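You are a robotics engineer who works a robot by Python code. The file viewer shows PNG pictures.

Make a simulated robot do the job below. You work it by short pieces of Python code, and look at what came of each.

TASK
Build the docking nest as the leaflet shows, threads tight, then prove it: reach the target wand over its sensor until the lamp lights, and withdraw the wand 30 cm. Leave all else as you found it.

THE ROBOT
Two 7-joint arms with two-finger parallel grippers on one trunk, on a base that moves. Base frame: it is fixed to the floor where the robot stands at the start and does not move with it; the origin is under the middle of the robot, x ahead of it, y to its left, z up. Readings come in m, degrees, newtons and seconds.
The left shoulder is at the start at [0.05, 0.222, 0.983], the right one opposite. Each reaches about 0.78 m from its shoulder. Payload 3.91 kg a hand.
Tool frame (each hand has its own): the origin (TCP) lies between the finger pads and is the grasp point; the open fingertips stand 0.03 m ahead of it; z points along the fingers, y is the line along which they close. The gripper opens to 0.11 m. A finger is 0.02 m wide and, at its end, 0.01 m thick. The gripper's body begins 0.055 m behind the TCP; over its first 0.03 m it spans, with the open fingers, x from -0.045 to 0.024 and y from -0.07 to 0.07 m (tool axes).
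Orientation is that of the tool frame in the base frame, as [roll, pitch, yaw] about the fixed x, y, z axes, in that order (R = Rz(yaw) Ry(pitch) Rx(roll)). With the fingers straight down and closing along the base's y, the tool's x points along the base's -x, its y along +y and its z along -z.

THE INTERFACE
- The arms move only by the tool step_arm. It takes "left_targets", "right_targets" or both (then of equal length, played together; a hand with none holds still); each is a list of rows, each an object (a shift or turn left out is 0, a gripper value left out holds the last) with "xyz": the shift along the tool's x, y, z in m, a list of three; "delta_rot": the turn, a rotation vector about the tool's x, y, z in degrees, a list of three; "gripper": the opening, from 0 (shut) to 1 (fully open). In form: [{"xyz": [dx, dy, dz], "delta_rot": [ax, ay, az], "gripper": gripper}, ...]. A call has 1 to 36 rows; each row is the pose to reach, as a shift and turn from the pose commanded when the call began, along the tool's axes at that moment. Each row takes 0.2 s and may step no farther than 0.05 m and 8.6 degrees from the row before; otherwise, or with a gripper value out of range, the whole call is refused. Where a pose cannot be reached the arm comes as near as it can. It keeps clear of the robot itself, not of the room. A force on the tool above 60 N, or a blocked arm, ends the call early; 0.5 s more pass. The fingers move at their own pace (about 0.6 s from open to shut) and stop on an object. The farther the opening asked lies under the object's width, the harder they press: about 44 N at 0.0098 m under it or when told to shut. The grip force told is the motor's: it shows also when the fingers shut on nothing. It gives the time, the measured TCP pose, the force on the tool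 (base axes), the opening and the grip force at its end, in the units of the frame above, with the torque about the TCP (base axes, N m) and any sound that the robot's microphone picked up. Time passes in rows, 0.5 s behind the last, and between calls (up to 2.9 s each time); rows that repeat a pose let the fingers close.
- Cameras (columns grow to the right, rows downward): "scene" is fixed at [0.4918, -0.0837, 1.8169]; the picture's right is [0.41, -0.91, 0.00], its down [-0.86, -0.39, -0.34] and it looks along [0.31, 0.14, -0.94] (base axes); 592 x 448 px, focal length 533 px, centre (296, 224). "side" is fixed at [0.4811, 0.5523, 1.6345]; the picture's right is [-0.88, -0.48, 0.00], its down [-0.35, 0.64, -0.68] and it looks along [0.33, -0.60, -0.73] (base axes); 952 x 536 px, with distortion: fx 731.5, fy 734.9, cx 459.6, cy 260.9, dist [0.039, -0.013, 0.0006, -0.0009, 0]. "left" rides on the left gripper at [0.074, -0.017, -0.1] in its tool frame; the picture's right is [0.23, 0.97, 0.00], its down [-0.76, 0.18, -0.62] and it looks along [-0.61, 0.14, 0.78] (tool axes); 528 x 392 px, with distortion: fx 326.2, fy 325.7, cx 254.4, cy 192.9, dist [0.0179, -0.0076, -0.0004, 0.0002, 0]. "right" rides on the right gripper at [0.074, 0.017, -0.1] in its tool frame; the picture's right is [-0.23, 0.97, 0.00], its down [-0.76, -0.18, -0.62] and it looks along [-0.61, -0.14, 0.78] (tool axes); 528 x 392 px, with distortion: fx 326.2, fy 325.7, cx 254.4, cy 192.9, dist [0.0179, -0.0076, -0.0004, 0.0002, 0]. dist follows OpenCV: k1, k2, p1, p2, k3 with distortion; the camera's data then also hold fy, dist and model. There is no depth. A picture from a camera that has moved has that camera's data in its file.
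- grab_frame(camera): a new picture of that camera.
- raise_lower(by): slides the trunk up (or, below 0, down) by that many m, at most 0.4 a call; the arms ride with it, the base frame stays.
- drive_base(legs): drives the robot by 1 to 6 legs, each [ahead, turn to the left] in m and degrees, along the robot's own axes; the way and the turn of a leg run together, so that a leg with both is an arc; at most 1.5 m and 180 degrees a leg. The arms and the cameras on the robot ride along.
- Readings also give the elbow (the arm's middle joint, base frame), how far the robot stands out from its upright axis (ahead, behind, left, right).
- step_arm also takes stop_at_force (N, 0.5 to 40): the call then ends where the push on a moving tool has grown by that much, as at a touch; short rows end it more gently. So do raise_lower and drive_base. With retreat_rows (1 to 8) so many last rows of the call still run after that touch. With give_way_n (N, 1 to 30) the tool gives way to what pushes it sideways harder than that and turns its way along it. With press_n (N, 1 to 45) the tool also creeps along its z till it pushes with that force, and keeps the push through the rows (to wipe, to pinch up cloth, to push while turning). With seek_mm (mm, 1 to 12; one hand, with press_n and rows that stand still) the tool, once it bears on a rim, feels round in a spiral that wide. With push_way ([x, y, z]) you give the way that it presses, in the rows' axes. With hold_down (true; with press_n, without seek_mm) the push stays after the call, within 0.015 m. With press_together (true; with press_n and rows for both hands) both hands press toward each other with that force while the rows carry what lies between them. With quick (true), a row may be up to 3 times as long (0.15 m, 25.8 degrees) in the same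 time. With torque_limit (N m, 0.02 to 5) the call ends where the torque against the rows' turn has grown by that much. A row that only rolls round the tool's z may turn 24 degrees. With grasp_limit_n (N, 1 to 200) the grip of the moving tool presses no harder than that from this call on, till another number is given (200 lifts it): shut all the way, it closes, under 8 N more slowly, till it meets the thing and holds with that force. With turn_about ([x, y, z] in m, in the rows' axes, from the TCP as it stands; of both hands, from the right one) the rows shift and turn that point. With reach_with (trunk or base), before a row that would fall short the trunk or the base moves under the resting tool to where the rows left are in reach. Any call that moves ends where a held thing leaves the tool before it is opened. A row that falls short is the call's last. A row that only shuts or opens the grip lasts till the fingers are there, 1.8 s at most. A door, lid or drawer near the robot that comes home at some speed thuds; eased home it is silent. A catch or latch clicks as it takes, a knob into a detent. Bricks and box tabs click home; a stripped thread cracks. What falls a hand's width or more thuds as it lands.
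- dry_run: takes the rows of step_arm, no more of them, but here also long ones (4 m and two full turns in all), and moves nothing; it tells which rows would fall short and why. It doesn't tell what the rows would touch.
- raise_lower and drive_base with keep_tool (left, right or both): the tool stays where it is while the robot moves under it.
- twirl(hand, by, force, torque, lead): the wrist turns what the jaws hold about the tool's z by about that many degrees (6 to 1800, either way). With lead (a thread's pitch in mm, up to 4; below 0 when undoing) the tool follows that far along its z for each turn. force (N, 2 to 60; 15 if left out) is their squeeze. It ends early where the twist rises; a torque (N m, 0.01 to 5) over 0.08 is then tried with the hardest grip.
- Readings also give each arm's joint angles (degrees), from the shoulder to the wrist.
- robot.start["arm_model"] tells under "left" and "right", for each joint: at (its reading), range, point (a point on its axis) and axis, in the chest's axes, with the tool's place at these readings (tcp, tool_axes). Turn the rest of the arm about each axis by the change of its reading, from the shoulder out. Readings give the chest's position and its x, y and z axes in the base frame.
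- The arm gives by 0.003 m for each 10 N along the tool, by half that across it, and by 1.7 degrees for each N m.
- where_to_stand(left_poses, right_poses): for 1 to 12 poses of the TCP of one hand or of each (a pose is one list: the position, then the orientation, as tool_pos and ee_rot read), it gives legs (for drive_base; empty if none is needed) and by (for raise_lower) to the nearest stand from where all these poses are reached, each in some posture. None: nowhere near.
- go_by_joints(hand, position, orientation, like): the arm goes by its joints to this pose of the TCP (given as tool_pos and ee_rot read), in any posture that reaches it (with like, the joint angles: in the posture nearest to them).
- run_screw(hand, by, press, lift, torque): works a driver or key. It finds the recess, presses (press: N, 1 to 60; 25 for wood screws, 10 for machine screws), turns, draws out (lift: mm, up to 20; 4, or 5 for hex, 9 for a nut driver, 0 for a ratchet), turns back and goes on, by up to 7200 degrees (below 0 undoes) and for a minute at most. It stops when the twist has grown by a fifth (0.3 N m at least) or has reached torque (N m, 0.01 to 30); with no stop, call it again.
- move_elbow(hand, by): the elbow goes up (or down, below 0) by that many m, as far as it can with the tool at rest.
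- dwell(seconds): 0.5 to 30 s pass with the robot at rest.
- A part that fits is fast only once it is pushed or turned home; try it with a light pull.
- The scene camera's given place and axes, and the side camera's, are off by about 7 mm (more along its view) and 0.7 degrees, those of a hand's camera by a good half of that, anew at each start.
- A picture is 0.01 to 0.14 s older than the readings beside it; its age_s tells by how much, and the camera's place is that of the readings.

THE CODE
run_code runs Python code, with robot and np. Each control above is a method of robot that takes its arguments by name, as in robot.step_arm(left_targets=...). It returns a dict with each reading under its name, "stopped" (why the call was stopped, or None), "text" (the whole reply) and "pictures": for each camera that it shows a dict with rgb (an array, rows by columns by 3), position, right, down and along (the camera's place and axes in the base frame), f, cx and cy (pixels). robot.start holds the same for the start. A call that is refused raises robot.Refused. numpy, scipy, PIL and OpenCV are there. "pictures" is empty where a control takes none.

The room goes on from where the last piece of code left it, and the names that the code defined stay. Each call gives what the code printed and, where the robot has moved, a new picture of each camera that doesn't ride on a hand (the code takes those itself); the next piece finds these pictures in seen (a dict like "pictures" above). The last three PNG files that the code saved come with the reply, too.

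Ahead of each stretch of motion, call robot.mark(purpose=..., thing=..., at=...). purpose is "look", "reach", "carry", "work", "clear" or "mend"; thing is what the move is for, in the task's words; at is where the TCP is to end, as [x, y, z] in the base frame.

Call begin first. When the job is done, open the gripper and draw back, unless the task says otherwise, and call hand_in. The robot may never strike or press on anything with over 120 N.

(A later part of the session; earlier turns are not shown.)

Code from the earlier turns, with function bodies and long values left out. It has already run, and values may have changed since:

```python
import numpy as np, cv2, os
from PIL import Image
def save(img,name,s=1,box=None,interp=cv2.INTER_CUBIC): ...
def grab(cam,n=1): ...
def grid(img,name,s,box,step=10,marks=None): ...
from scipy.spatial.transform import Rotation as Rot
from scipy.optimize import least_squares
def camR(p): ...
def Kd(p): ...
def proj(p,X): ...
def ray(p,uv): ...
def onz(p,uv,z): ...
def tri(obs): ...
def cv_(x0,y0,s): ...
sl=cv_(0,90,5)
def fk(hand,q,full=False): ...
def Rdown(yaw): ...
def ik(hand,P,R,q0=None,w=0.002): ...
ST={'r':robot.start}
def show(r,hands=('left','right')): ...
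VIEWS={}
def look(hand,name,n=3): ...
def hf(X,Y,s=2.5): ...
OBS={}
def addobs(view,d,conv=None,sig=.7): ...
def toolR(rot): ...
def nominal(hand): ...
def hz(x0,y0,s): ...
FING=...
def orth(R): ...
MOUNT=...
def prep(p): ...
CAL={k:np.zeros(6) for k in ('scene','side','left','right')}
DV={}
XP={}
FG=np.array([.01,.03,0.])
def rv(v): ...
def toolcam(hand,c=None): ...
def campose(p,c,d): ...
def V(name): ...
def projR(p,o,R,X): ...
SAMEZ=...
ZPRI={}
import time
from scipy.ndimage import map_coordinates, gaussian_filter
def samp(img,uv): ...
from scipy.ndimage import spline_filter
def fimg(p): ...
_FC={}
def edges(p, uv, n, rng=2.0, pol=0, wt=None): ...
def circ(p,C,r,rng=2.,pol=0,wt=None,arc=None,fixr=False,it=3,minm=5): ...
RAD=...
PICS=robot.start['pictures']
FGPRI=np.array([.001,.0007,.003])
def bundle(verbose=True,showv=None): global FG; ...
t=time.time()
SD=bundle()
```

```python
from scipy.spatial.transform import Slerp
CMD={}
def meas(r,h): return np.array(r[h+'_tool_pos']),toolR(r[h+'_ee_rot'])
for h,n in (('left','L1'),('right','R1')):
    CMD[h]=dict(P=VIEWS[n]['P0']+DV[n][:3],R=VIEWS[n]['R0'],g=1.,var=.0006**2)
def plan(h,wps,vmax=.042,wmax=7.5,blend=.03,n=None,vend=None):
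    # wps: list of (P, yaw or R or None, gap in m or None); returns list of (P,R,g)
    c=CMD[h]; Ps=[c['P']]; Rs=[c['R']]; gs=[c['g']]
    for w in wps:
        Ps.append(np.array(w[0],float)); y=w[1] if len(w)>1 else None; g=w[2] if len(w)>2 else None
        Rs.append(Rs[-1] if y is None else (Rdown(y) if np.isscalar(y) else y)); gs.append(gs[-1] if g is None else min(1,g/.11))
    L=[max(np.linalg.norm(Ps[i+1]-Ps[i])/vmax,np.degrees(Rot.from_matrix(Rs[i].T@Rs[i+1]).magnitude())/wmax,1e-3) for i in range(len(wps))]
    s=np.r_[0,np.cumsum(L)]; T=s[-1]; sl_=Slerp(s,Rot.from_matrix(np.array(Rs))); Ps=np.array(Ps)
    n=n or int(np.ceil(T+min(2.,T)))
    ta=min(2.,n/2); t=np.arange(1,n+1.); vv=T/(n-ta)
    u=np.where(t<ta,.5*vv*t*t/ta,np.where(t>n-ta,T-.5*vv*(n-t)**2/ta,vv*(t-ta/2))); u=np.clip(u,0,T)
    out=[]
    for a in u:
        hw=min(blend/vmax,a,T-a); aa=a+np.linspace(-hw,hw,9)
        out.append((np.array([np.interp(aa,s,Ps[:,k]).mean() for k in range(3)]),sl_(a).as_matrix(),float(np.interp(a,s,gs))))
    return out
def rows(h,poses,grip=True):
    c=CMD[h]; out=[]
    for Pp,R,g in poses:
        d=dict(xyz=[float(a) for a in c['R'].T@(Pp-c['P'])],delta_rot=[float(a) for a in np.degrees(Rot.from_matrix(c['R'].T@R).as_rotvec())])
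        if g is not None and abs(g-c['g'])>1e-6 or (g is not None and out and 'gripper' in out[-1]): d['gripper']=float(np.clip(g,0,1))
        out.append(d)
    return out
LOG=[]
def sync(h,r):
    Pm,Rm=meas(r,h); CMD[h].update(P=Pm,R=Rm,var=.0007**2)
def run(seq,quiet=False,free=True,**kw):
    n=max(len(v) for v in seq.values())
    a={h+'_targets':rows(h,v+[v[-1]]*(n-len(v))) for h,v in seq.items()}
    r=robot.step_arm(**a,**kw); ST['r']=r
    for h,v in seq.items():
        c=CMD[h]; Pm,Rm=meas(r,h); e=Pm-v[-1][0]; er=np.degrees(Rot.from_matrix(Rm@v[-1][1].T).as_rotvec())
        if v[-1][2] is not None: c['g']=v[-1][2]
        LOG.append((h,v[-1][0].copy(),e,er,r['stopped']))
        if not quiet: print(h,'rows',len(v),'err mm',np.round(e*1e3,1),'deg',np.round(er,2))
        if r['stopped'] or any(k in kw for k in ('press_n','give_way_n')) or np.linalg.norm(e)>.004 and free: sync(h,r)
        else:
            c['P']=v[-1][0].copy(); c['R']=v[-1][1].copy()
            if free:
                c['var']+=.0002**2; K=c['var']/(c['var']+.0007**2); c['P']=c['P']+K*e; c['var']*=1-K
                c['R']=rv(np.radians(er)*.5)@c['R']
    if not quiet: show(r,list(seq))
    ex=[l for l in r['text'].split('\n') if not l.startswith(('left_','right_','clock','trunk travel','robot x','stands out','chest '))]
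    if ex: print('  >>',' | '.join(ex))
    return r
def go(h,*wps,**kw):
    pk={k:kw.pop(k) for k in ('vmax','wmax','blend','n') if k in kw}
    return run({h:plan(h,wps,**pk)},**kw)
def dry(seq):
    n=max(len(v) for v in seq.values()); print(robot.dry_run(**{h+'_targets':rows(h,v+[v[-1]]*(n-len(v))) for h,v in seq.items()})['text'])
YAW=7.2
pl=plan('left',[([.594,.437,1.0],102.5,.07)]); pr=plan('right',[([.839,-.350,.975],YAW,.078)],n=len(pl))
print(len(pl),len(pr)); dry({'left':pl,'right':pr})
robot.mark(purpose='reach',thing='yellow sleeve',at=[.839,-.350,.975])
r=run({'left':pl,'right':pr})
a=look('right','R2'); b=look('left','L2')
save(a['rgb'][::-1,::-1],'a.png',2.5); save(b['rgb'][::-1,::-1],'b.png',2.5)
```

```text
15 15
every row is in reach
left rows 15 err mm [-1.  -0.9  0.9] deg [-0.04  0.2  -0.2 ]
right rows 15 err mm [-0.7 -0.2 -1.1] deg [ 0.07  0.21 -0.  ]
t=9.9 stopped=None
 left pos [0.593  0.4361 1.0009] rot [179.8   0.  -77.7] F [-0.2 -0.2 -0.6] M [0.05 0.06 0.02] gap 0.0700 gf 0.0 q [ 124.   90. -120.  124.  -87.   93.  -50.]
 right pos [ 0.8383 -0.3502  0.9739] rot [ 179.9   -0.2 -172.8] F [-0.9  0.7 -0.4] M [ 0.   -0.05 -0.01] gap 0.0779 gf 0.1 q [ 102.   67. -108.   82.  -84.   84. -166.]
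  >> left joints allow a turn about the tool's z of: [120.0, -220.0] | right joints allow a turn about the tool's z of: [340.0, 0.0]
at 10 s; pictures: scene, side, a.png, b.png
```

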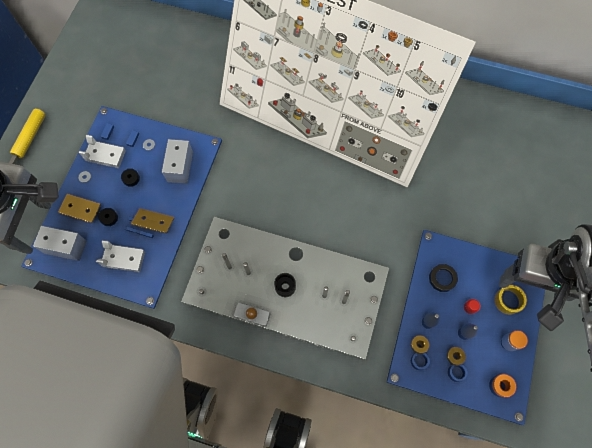

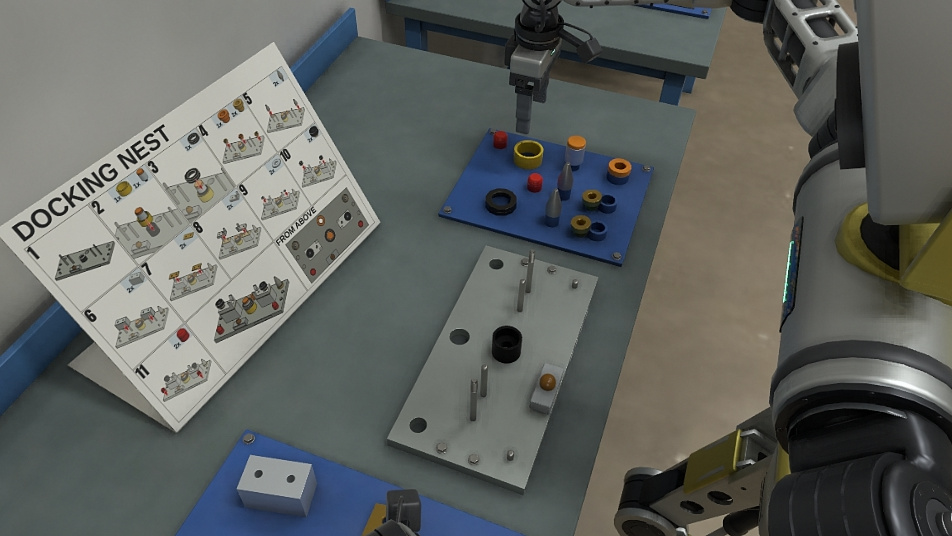

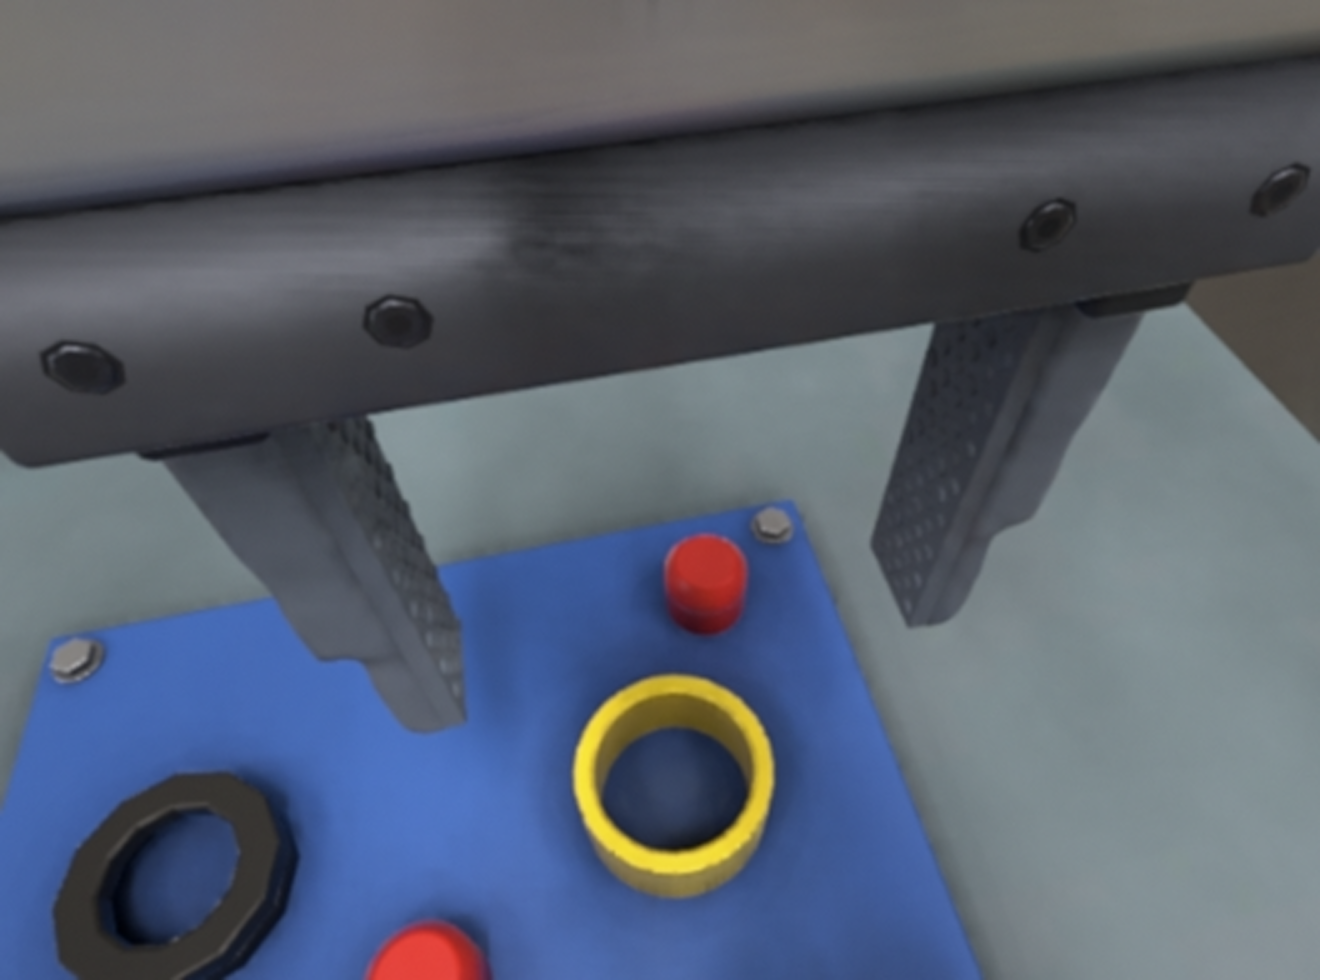

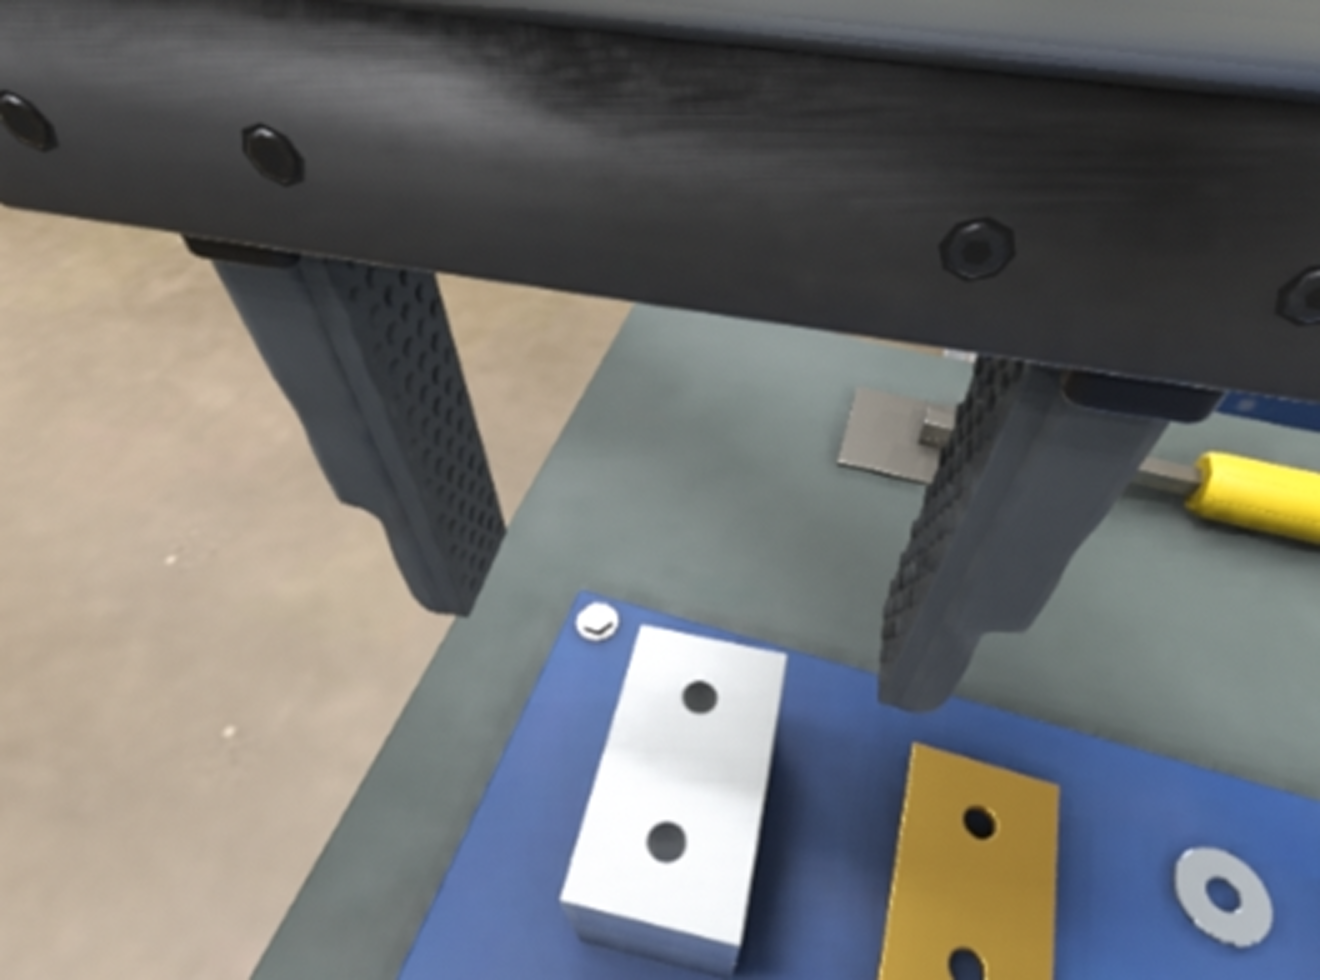

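```python
def addc(v,k,r,rng=3.,pol=0,wt=None,sig=.2,guess=None,arc=None,z=None,maxmad=.3,pr=True):
    p=V(v); C=XP[k] if guess is None else onz(p,guess,XP[k][2] if z is None else z)
    c=circ(p,C,r,rng,pol,wt,arc)
    if c is None: print(v,k,'none'); return
    ok=c['mad']<maxmad and c['n']>.6
    if pr: print(v,k,'d',np.round(c['uv']-proj(p,C)[0],2),'r %.2f mad %.2f n %.2f'%(c['r']*1e3,c['mad'],c['n']),'' if ok else 'REJ')
    if ok: OBS[(v,k)]=(*c['uv'],sig)
    return c
def ov(p,name,s=2.5,circs=(),pts=(),box=None,flip=None):
    flip=p['hand'] in MOUNT if flip is None else flip
    img=p['rgb']; H,W=img.shape[:2]
    if flip: img=img[::-1,::-1]
    x0,y0,x1,y1=box or (0,0,W,H)
    im=cv2.resize(np.ascontiguousarray(img[y0:y1,x0:x1]),None,fx=s,fy=s,interpolation=cv2.INTER_CUBIC)
    def T(uv):
        uv=np.atleast_2d(uv)
        if flip: uv=np.array([W-1,H-1])-uv
        return (uv-[x0,y0]+.5)*s-.5
    a=np.radians(np.arange(0,360,7.5))
    for C,r in circs:
        for q in T(proj(p,np.array(C)+r*np.c_[np.cos(a),np.sin(a),0*a])): cv2.circle(im,(int(round(q[0])),int(round(q[1]))),1,(0,255,0),-1)
    for X in pts:
        for q in T(proj(p,X) if np.shape(X)[-1]==3 else X): cv2.circle(im,(int(round(q[0])),int(round(q[1]))),2,(255,0,255),-1)
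    if name: Image.fromarray(im).save(name)
    return im
addc('L2','blkB_h1',.004,2,1,guess=hf(700,696)); addc('L2','blkB_h2',.004,2,1,guess=hf(666,842)); addc('L2','shimB_h1',.004,2,1,guess=hf(980,822)); addc('L2','wB',.012,3,-1,guess=hf(1223,896))
addobs('R2',dict(tR_FL=(74,655),tR_FR=(771,521)),hf,.7)
addobs('L2',dict(tL_NL=(597,617)),hf,.7); addobs('S0',dict(tL_NL=(141,861)),sl,.7); addobs('L0',dict(tL_NL=(192,871)),hf,.7); SAMEZ[1].append('tL_NL')
addobs('R2',dict(cap2=(707,563),ring=(172,878)),hf,1.)
for v,g in (('R2',hf(674,771)),('S0',None),('D0',None),('R1',None)):
    c=addc(v,'sleeve',.0205,2.5,1,guess=g)
SD=bundle(showv=['R2','L2','S0','D0'])
for k in ('sleeve','hM','blkB_h1','blkB_h2','wB','tR_FL','cap2','ring','sock'): print(k,XP[k],np.round(SD[k]*1e3,1))
S=XP['sleeve']; ov(V('R2'),'a.png',5,[(S,.0205),(S,.025),(S-[0,0,.022],.025),(S-[0,0,.022],.0205)],box=(200,200,340,370))
```

```text
L2 blkB_h1 d [ 0.03 -0.51] r 4.46 mad 0.05 n 1.00 
L2 blkB_h2 d [-0.27 -0.  ] r 4.49 mad 0.06 n 1.00 
L2 shimB_h1 d [ 0.24 -0.21] r 4.24 mad 0.05 n 1.00 
L2 wB d [-0.01  0.56] r 12.10 mad 0.08 n 1.00 
R2 sleeve d [0.05 1.27] r 19.75 mad 0.09 n 1.00 
S0 sleeve d [0.08 0.35] r 19.56 mad 0.10 n 1.00 
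D0 sleeve d [ 0.54 -0.18] r 19.73 mad 0.10 n 1.00 
R1 sleeve d [-0.36 -0.35] r 19.20 mad 0.07 n 1.00 
right finger res [-0.12 -0.29 -0.01 -0.12  0.01 -0.23  0.02  0.55]
left finger res [ 0.09  0.26 -0.03 -0.4  -0.06  0.28  0.04 -0.04]
scene [ 9.11 -3.75 -9.98] [ 0.29 -0.27  0.19] sd [2.39 1.82 1.22] [0.14 0.11 0.05]
side [-3.32 -1.14  4.18] [ 0.04  0.06 -0.11] sd [2.39 1.5  2.22] [0.13 0.13 0.11]
left [-1.13  0.62  2.74] [ 0.12 -0.42  0.14] sd [0.65 0.24 0.98] [0.09 0.09 0.05]
right [-0.65 -1.9  -3.32] [0.12 0.66 0.09] sd [0.63 0.32 1.02] [0.1  0.08 0.06]
FG [0.0099 0.03   0.0014] [0.0001 0.0007 0.0004]
R2 5 rms 0.62 [] [ 0.25 -0.06 -0.  ]
L2 5 rms 0.20 [] [-0.12  0.02 -0.13]
S0 55 rms 0.25 [] [0. 0. 0.]
D0 41 rms 0.23 [] [0. 0. 0.]
sleeve [ 0.8354 -0.3467  0.8813] [0.8 0.5 1.7]
hM [0.7576 0.0354 0.8658] [0.5 0.4 1.5]
blkB_h1 [0.5905 0.4525 0.9031] [0.4 0.7 1.4]
blkB_h2 [0.5981 0.4172 0.9031] [0.4 0.6 1.4]
wB [0.7324 0.4788 0.8608] [0.7 0.9 1.7]
tR_FL [ 0.8937 -0.1751  0.8615] [0.8 0.7 1.5]
cap2 [ 0.895  -0.3616  0.8787] [1.3 0.8 2.1]
ring [ 0.8259 -0.2263  0.871 ] [0.8 0.6 1.6]
sock [0.6931 0.0274 0.8954] [1.  1.1 2.5]
at 10 s; pictures: a.png
```

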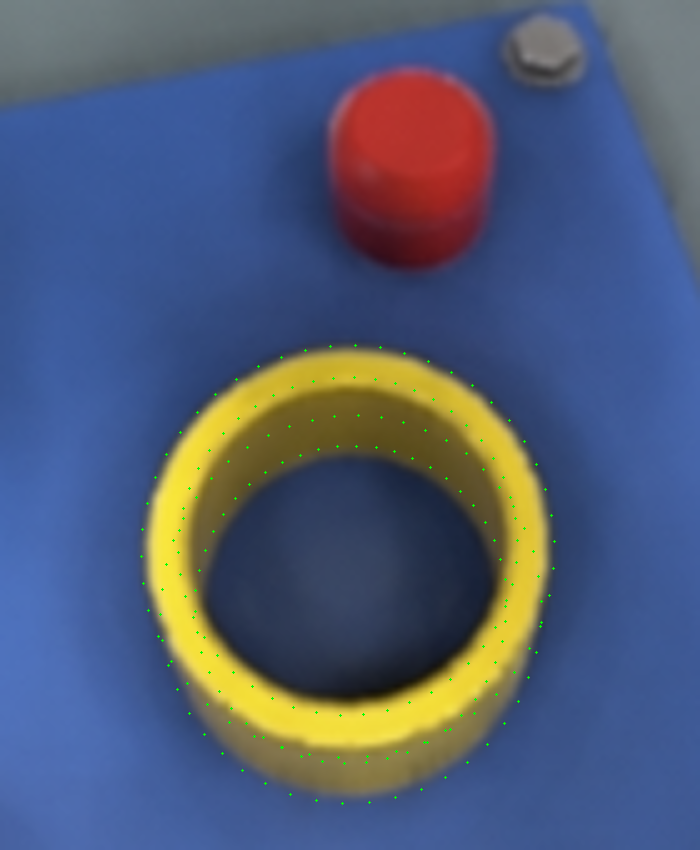

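```python
def grip(h,gap,**kw):
    c=CMD[h]; return run({h:[(c['P'],c['R'],gap/.11)]},free=False,**kw)
def pick(h,Pg,yaw,gopen,gshut,**kw):
    pl=plan(h,[([Pg[0],Pg[1],min(Pg[2]+.035,CMD[h]['P'][2]-.005)],yaw,gopen),(Pg,yaw,gopen)],vmax=.025,blend=.01)
    pl+=[(pl[-1][0],pl[-1][1],gshut/.11)]
    return run({h:pl},**kw)
S=XP['sleeve']; Pg=[S[0],S[1],.896]
robot.mark(purpose='reach',thing='yellow sleeve',at=Pg)
r=pick('right',Pg,YAW,.066,.043)
a=look('right','R3'); save(a['rgb'][::-1,::-1],'a.png',2.5)
```

```text
right rows 7 err mm [-0.9  0.5  1.7] deg [ 0.21 -0.07  0.  ]
t=12.0 stopped=None
 right pos [ 0.8345 -0.3462  0.8977] rot [ 179.8    0.1 -172.8] F [0.  0.  0.5] M [ 0.   -0.02  0.02] gap 0.0461 gf 13.6 q [  92.   65. -110.   81.  -86.   72. -165.]
  >> right joints allow a turn about the tool's z of: [340.0, 0.0]
at 12 s; pictures: scene, side, a.png
```

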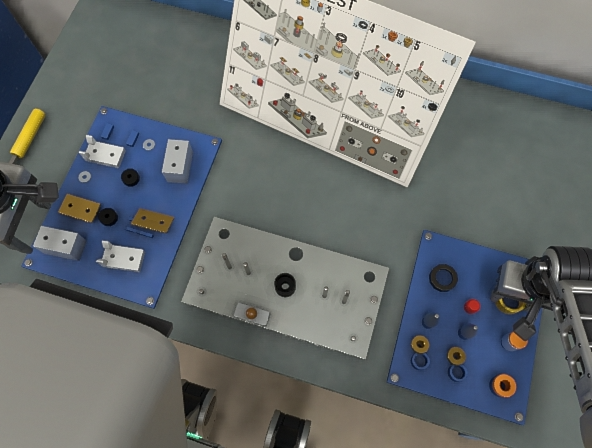

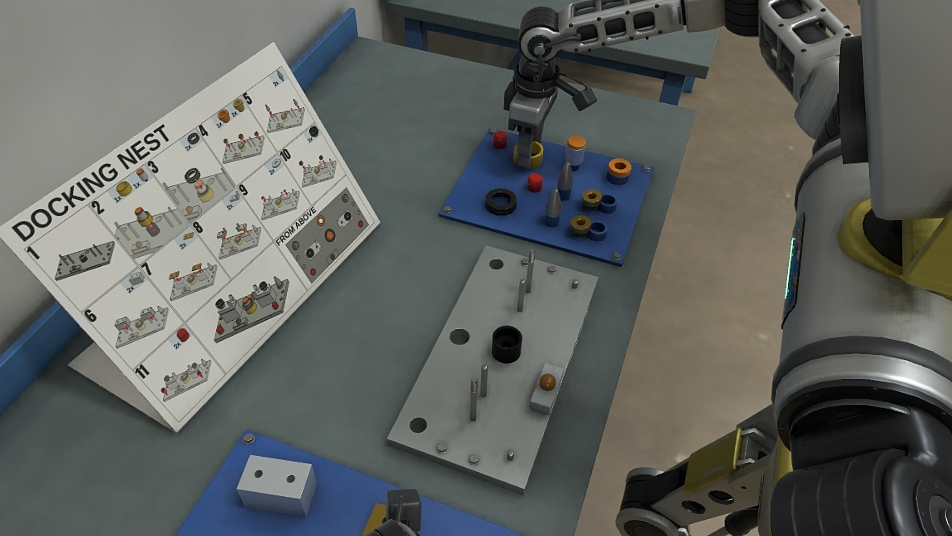

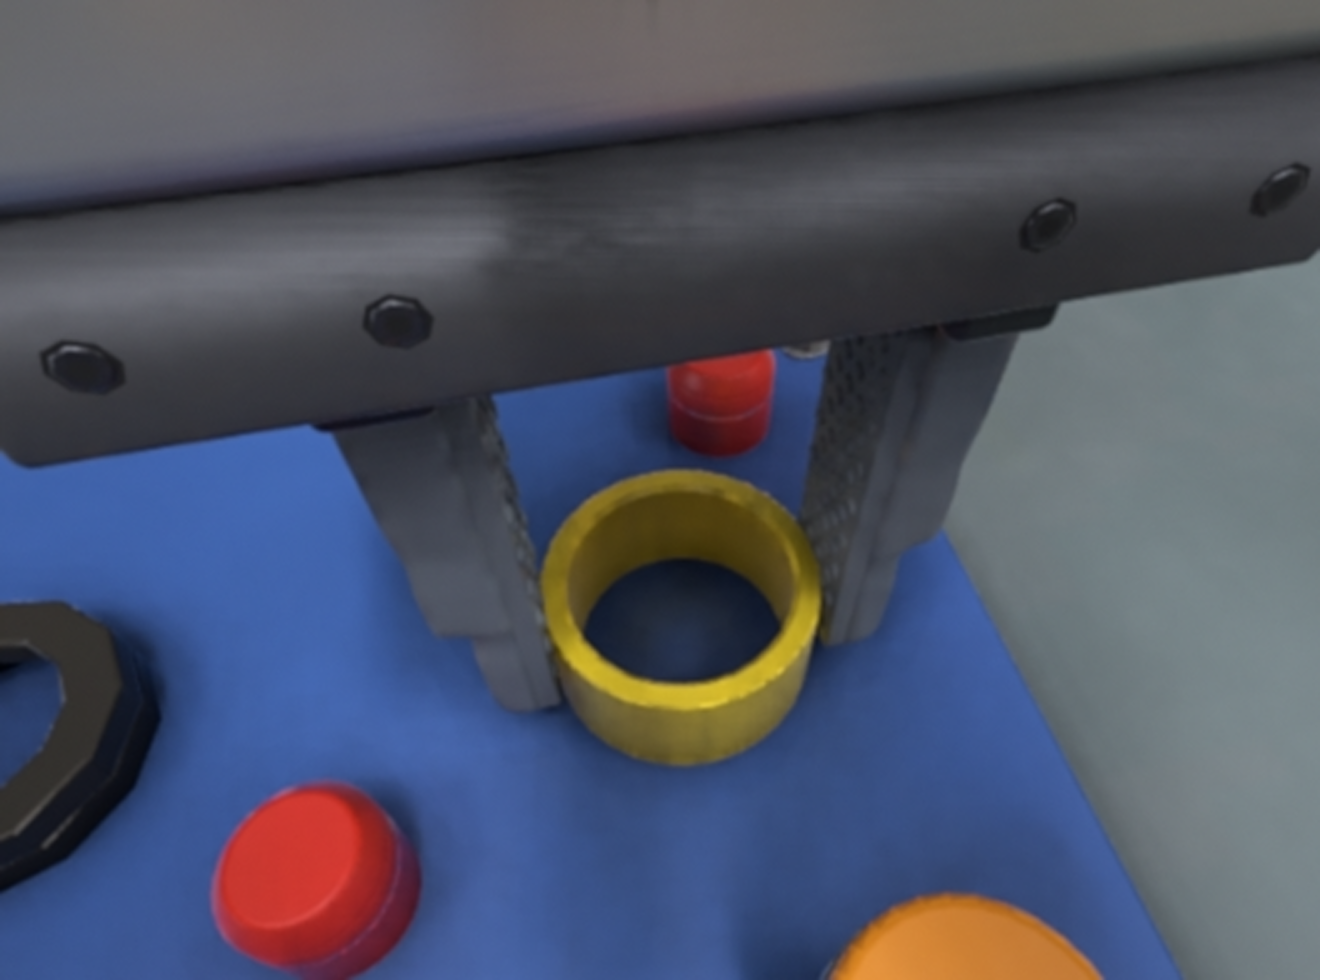

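```python
c=CMD['right']['P']; K=XP['sock']
robot.mark(purpose='carry',thing='yellow sleeve',at=[K[0],K[1],.903])
r=go('right',([c[0],c[1],.96],),([c[0]-.02,c[1]+.05,1.01],),([K[0]+.005,K[1]-.02,1.01],),([K[0],K[1],.985],))
a=look('right','R4'); save(a['rgb'][::-1,::-1],'a.png',2.5)
```

```text
right rows 14 err mm [ 0.1  0.  -1.6] deg [-0.19 -0.07 -0.1 ]
t=15.3 stopped=None
 right pos [0.6932 0.0274 0.9834] rot [-179.9    0.1 -172.9] F [-0.2  0.1 -0.7] M [-0.04  0.01  0.03] gap 0.0461 gf 14.4 q [ 103.   24. -104.  111.  -81.   78.  -95.]
  >> right joints allow a turn about the tool's z of: [300.0, -70.0]
at 15 s; pictures: scene, side, a.png
```

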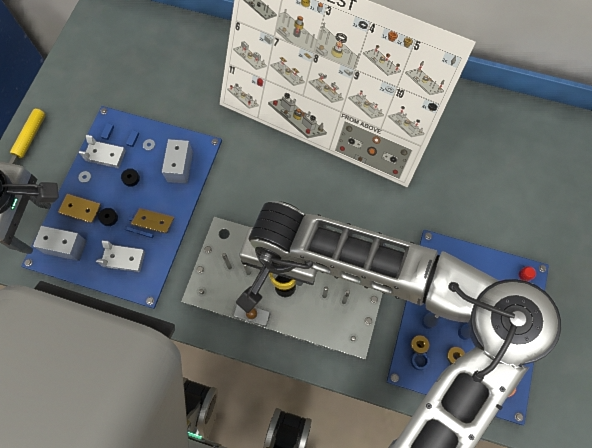

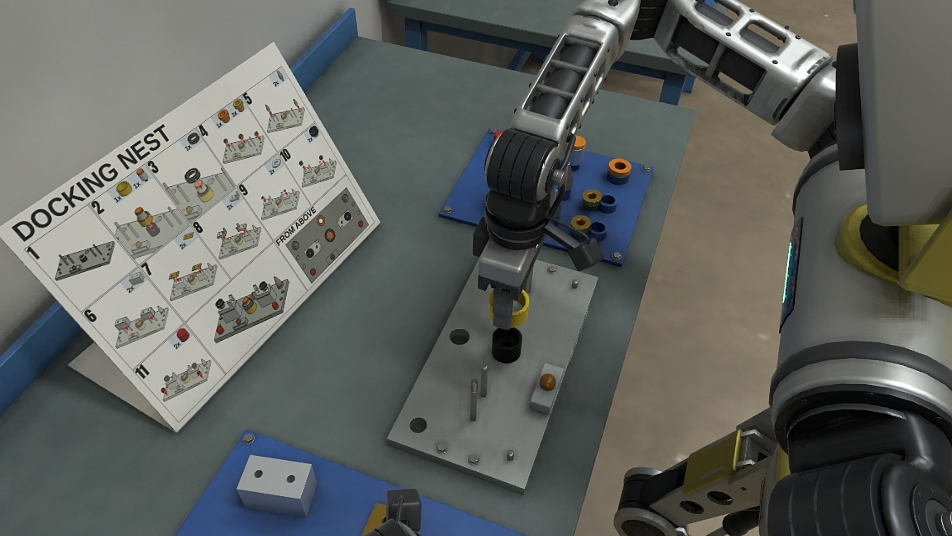

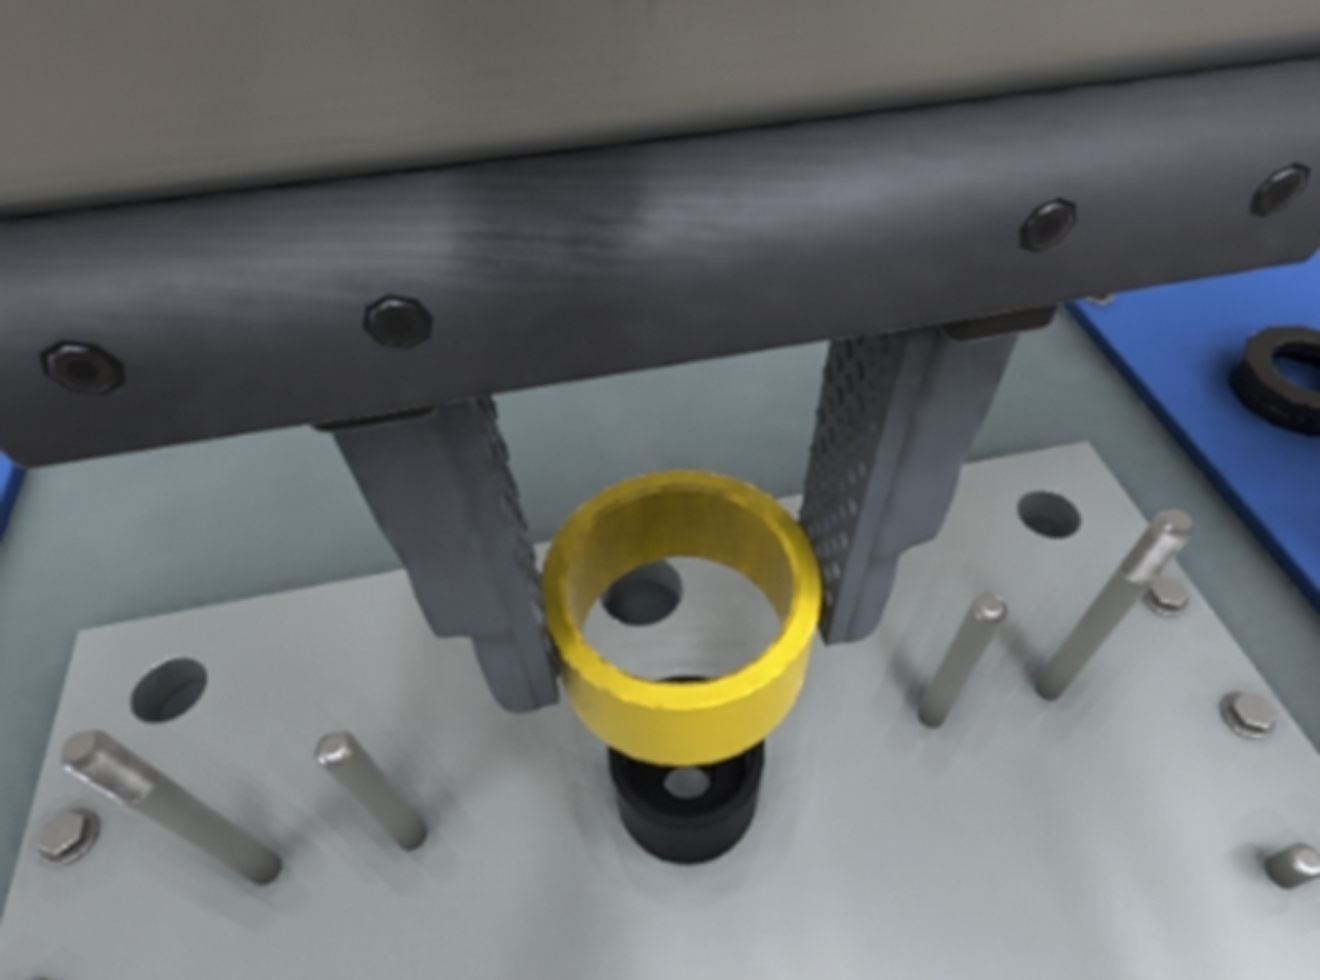

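```python
addc('R4','hL',.0101,3,1); addc('R4','hR',.0101,3,1)
addobs('R4',dict(pFL=(77,631),pFR=(1087,441),sLO=(83,748),sLI=(335,745),sRI=(991,603),sRO=(1175,520),bRN=(1253,708),bLN=(60,833),bRF=(1172,592)),hf,.7)
SD=bundle(showv=['R4','R2','L2','S0','D0'])
def cylcontour(o,x,y,r0,z0,r1,z1,parts='tbs',ns=12):
    # outline of an upright frustum seen from o (above it): far top arc, near bottom arc, two sides
    d=np.array([o[0]-x,o[1]-y]); D=np.linalg.norm(d); a0=np.arctan2(d[1],d[0]); k=(r1-r0)/(z1-z0)
    rc=r0+k*(o[2]-z0); ph=np.arccos(np.clip(rc/D,-1,1)); X=[];T=[];Nn=[]
    def arc(r,z,a,b,n):
        t=np.linspace(a,b,n); X.append(np.c_[x+r*np.cos(t),y+r*np.sin(t),0*t+z]); T.append(np.c_[-np.sin(t),np.cos(t),0*t]); Nn.append(np.c_[np.cos(t),np.sin(t),0*t])
    if 't' in parts: arc(r1,z1,a0+ph,a0+2*np.pi-ph,30)
    if 'b' in parts: arc(r0,z0,a0-ph,a0+ph,30)
    if 'n' in parts: arc(r1,z1,a0-ph,a0+ph,30)
    if 'f' in parts: arc(r0,z0,a0+ph,a0+2*np.pi-ph,30)
    if 's' in parts:
        for a in (a0+ph,a0-ph):
            t=np.linspace(.05,.95,ns); rr=r0+(r1-r0)*t; X.append(np.c_[x+rr*np.cos(a),y+rr*np.sin(a),z0+(z1-z0)*t])
            T.append(np.tile([k*np.cos(a),k*np.sin(a),1],(ns,1))); Nn.append(np.tile([np.cos(a),np.sin(a),0],(ns,1)))
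    return np.vstack(X),np.vstack(T),np.vstack(Nn)
def cat(*cs): return tuple(np.vstack([c[i] for c in cs]) for i in range(3))
def fitshape(views,model,x0,sig,rng=2.5,pol=0,wt=None,minm=4,it=4,mask=None,pr=True):
    # model(x,view)->(X,T,N) in the frame of the view's camera; sig: prior widths (0 = fixed)
    x=np.array(x0,float); x0=x.copy(); sig=np.array(sig,float); fr=sig>0
    for k in range(it):
        data=[]
        for p in views:
            X,T,Nn=model(x,p); uv=proj(p,X); tg=proj(p,X+1e-5*T)-uv; n=np.c_[tg[:,1],-tg[:,0]]; n/=np.linalg.norm(n,axis=1)[:,None]+1e-12
            sg=np.sign(((proj(p,X+1e-4*Nn)-uv)*n).sum(1)); n*=np.where(sg==0,1,sg)[:,None]
            e,m,ok=edges(p,uv,n,rng if k<2 else min(rng,1.3),pol,wt); ok&=m>minm
            if mask is not None: ok&=mask(p,X,uv)
            data.append((p,e,n,ok))
        def f(y):
            z=x.copy(); z[fr]=y
            return np.concatenate([(((proj(p,model(z,p)[0])-e)*n).sum(1)/.3)[ok] for p,e,n,ok in data]+[(y-x0[fr])/sig[fr]])
        s=least_squares(f,x[fr],x_scale=sig[fr],loss='cauchy',f_scale=1.5); x[fr]=s.x
    sd=np.zeros(len(x)); sd[fr]=np.sqrt(np.diag(np.linalg.inv(s.jac.T@s.jac)))
    if pr: print('fit',np.round(x*1e3,2),'sd',np.round(sd*1e3,2),'| mad',[(round(float(np.median(np.abs(((proj(p,model(x,p)[0])-e)*n).sum(1)[ok]))),2),int(ok.sum())) if ok.any() else None for p,e,n,ok in data])
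    return x
def ovm(p,name,X,s=6,pad=25):
    uv=proj(p,X); H,W=p['rgb'].shape[:2]; f=np.array([W-1,H-1])-uv if p['hand'] in MOUNT else uv
    box=(max(0,int(f[:,0].min())-pad),max(0,int(f[:,1].min())-pad),min(W,int(f[:,0].max())+pad),min(H,int(f[:,1].max())+pad))
    flip=p['hand'] in MOUNT; img=p['rgb'][::-1,::-1] if flip else p['rgb']
    im=cv2.resize(np.ascontiguousarray(img[box[1]:box[3],box[0]:box[2]]),None,fx=s,fy=s,interpolation=cv2.INTER_CUBIC)
    for q in (f-box[:2]+.5)*s-.5: cv2.circle(im,(int(round(q[0])),int(round(q[1]))),1,(0,255,0),-1)
    if name: Image.fromarray(im).save(name)
    return im
def montage(ims,name):
    H=max(i.shape[0] for i in ims); Image.fromarray(np.hstack([np.pad(i,((0,H-i.shape[0]),(0,6),(0,0))) for i in ims])).save(name)
ZP=XP['hM'][2]; print('plate z',ZP)
mS=lambda x,p: cylcontour(p['position'],x[0],x[1],x[2],ZP,x[2],x[3],'b' if p is v4 else 'tbs')
v4=V('R4'); vs=[V('S0'),V('D0'),V('L0'),V('R0'),v4]
K=XP['sock']; xs=fitshape(vs,mS,[K[0],K[1],.0185,K[2]],[.003]*4,pol=1)
montage([ovm(p,None,mS(xs,p)[0],5,12) for p in vs],'a.png')
for k in ('hL','hM','hR','sLO','sLI','sRI','sRO','gL','gR','pFL','pFR','pNL','pNR'): print(k,XP[k])
```

```text
R4 hL d [-0.04 -0.54] r 10.14 mad 0.09 n 1.00 
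R4 hR d [-0.6  -0.16] r 10.05 mad 0.09 n 1.00 
right finger res [-0.12 -0.3  -0.02 -0.14 -0.02 -0.21 -0.02  0.59]
left finger res [ 0.07  0.26 -0.06 -0.41 -0.05  0.28  0.05 -0.04]
scene [ 9.66 -3.64 -9.9 ] [ 0.25 -0.28  0.19] sd [2.34 1.76 1.21] [0.14 0.11 0.05]
side [-2.2  -1.87  5.51] [-0.05  0.11 -0.18] sd [2.34 1.38 2.1 ] [0.12 0.13 0.11]
left [-1.13  0.65  2.68] [ 0.13 -0.44  0.14] sd [0.55 0.23 0.91] [0.08 0.08 0.05]
right [-0.59 -1.85 -3.28] [0.09 0.65 0.1 ] sd [0.53 0.29 0.95] [0.09 0.07 0.05]
FG [0.0099 0.03   0.0014] [0.0001 0.0007 0.0003]
R4 11 rms 0.38 [] [ 0.23  0.19 -0.18]
R2 5 rms 0.61 [] [ 0.21 -0.05 -0.01]
L2 5 rms 0.19 [] [-0.2  -0.08 -0.15]
S0 55 rms 2.91 [('bLN', 21.5)] [0. 0. 0.]
D0 41 rms 5.26 [('bLN', 33.6)] [0. 0. 0.]
plate z 0.8660844264433134
fit [692.96  27.2   18.59 896.05] sd [0.04 0.03 0.03 0.16] | mad [(0.1, 84), (0.11, 84), (0.12, 84), (0.13, 84), (0.17, 30)]
hL [0.7379 0.174  0.8661]
hM [0.7574 0.0353 0.8661]
hR [ 0.7729 -0.1038  0.8661]
sLO [0.6843 0.1347 0.9467]
sLI [0.6891 0.099  0.9262]
sRI [ 0.7072 -0.0436  0.9262]
sRO [ 0.7117 -0.079   0.9467]
gL [0.6224 0.159  0.8788]
gR [ 0.6575 -0.1179  0.8788]
pFL [0.7612 0.2076 0.8661]
pFR [ 0.8034 -0.1302  0.8661]
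pNL [0.5926 0.1864 0.8661]
pNR [ 0.635  -0.1514  0.8661]
at 15 s; pictures: a.png
```

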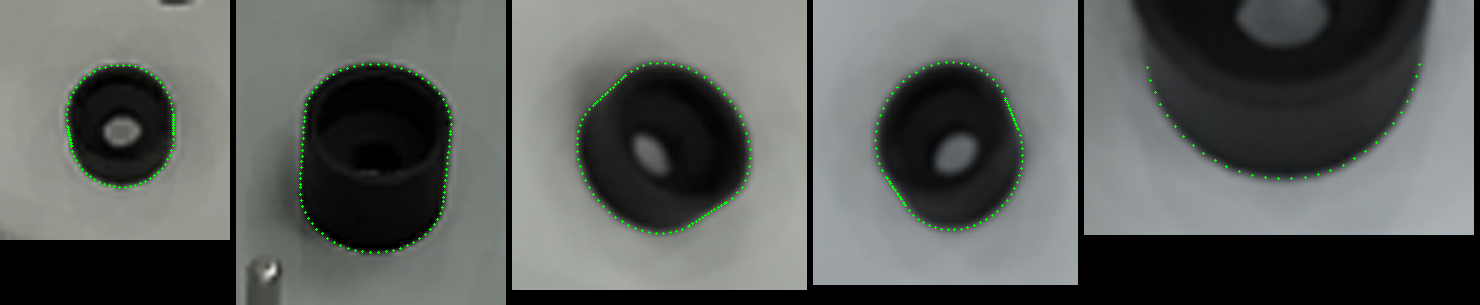

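```python
OBS[('R4','bLF')]=OBS.pop(('R4','bLN')); SD=bundle(verbose=False)
SOCK=np.array([xs[0],xs[1],xs[3]])
def TCP(name):
    p=VIEWS[name]; d=DV.get(name,np.zeros(6)); return p['P0']+d[:3],rv(d[3:])@p['R0']
def fixed(cam,n=4):
    p=grab(cam,n); p['hand']=cam; return V(p)
v4=V('R4'); sd_=fixed('side'); T4,R4=TCP('R4'); print(T4,Rot.from_matrix(R4).as_euler('xyz',degrees=True),CMD['right']['P'])
def mSl(x,p):
    o=p['position']
    return cat(cylcontour(o,x[0],x[1],x[2],x[4]-x[5],x[2],x[4],'b'),cylcontour(o,x[0],x[1],x[2],x[4]-x[5],x[2],x[4],'t'),cylcontour(o,x[0],x[1],x[3],x[4]-x[5],x[3],x[4],'f'),cylcontour(o,x[0],x[1],x[3],x[4]-x[5],x[3],x[4],'n'))
x0=[T4[0],T4[1],.0243,.0197,T4[2]-.0155,.022]
for vs in ([v4],[v4,sd_]):
    x=fitshape(vs,mSl,x0,[.002,.002,.001,.001,.001,.002],rng=3); print('offset',np.round((x[:2]-T4[:2])*1e3,2),x[4]-T4[2])
montage([ovm(p,None,mSl(x,p)[0],s,12) for p,s in ((v4,5),(sd_,10))],'a.png')
```

```text
[0.6933 0.0275 0.9836] [-179.9018    0.1293 -172.9054] [0.6932 0.0274 0.9845]
fit [694.52  27.58  24.03  19.99 968.32  23.37] sd [0.63 0.06 0.2  0.18 0.97 0.31] | mad [(0.26, 108)]
offset [1.26 0.08] -0.015274088504815375
fit [694.    27.61  23.88  19.8  969.14  23.08] sd [0.08 0.03 0.05 0.05 0.15 0.2 ] | mad [(0.26, 109), (0.29, 79)]
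offset [0.74 0.1 ] -0.014451023280949271
at 15 s; pictures: a.png
```

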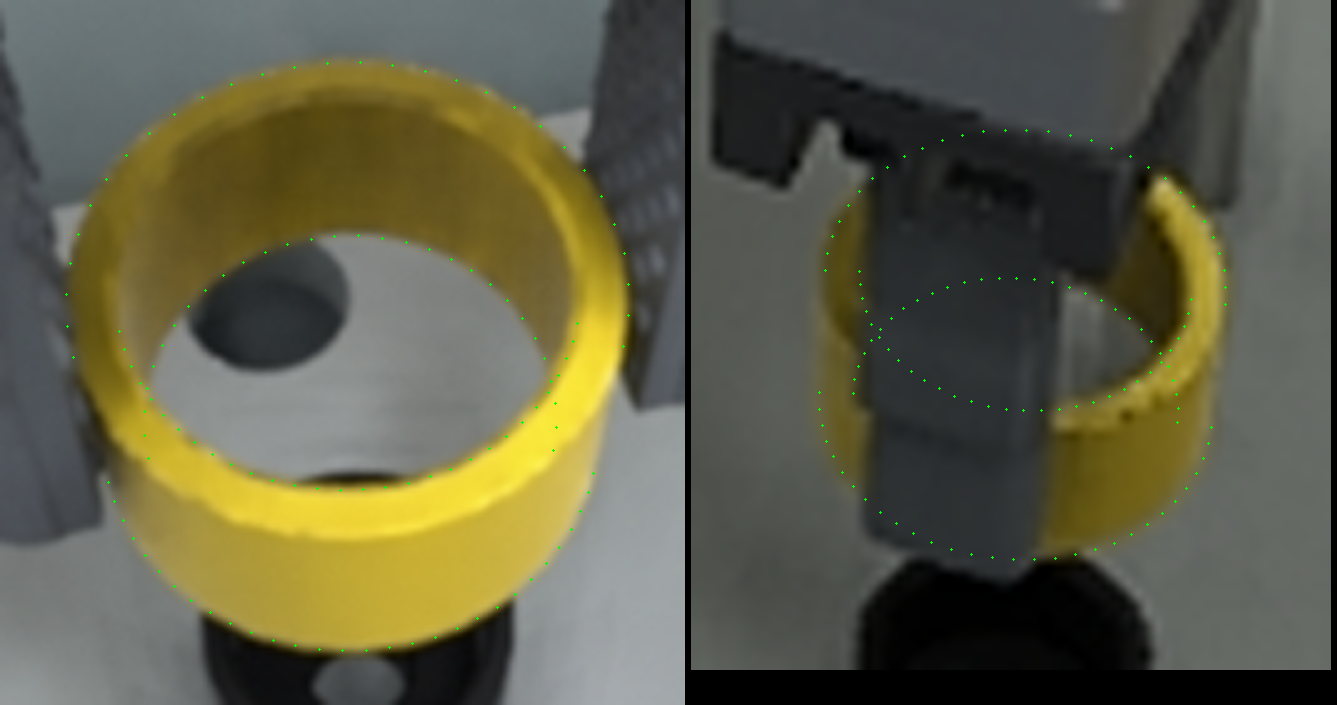

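```python
def lower(h,Pend,zfast,force=6,step=.005,yaw=None,**kw):
    Pend=np.array(Pend,float)
    if CMD[h]['P'][2]-zfast>.012: go(h,([Pend[0],Pend[1],(zfast+CMD[h]['P'][2])/2],yaw),([Pend[0],Pend[1],zfast],),vmax=.03,blend=.01,quiet=True); 
    c=CMD[h]; n=max(1,int(np.ceil((c['P'][2]-Pend[2])/step))); R=c['R'] if yaw is None else (Rdown(yaw) if np.isscalar(yaw) else yaw)
    xy=c['P'][:2] if kw.pop('keepxy',False) else Pend[:2]
    return run({h:[(np.array([xy[0],xy[1],z]),R,None) for z in np.linspace(c['P'][2],Pend[2],n+1)[1:]]},stop_at_force=force,free=False,**kw)
c=CMD['right']['P']; tgt=np.array([c[0]-.0010,c[1]-.0004,.9025])
robot.mark(purpose='carry',thing='yellow sleeve',at=list(tgt))
r=lower('right',tgt,.941,force=5,yaw=YAW)
a=look('right','R5'); save(a['rgb'][::-1,::-1],'a.png',2.5)
```

```text
>> right joints allow a turn about the tool's z of: [290.0, -70.0]
right rows 8 err mm [-0.4  1.1  2.3] deg [ 0.02 -0.2  -0.1 ]
t=18.6 stopped=stopped in row 8 (right hand): the force on the tool changed by as much as was asked; the commanded pose now lies on the row's line, as far along as the tool got
 right pos [0.6918 0.0281 0.9048] rot [-180.     0.2 -172.9] F [0.3 0.3 0.3] M [0.01 0.01 0.02] gap 0.0461 gf 14.4 q [  95.   22. -111.  109.  -92.   71.  -93.]
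  >> right joints allow a turn about the tool's z of: [260.0, -70.0] | stopped in row 8 (right hand): the force on the tool changed by as much as was asked; the commanded pose now lies on the row's line, as far along as the tool got
at 19 s; pictures: scene, side, a.png
```

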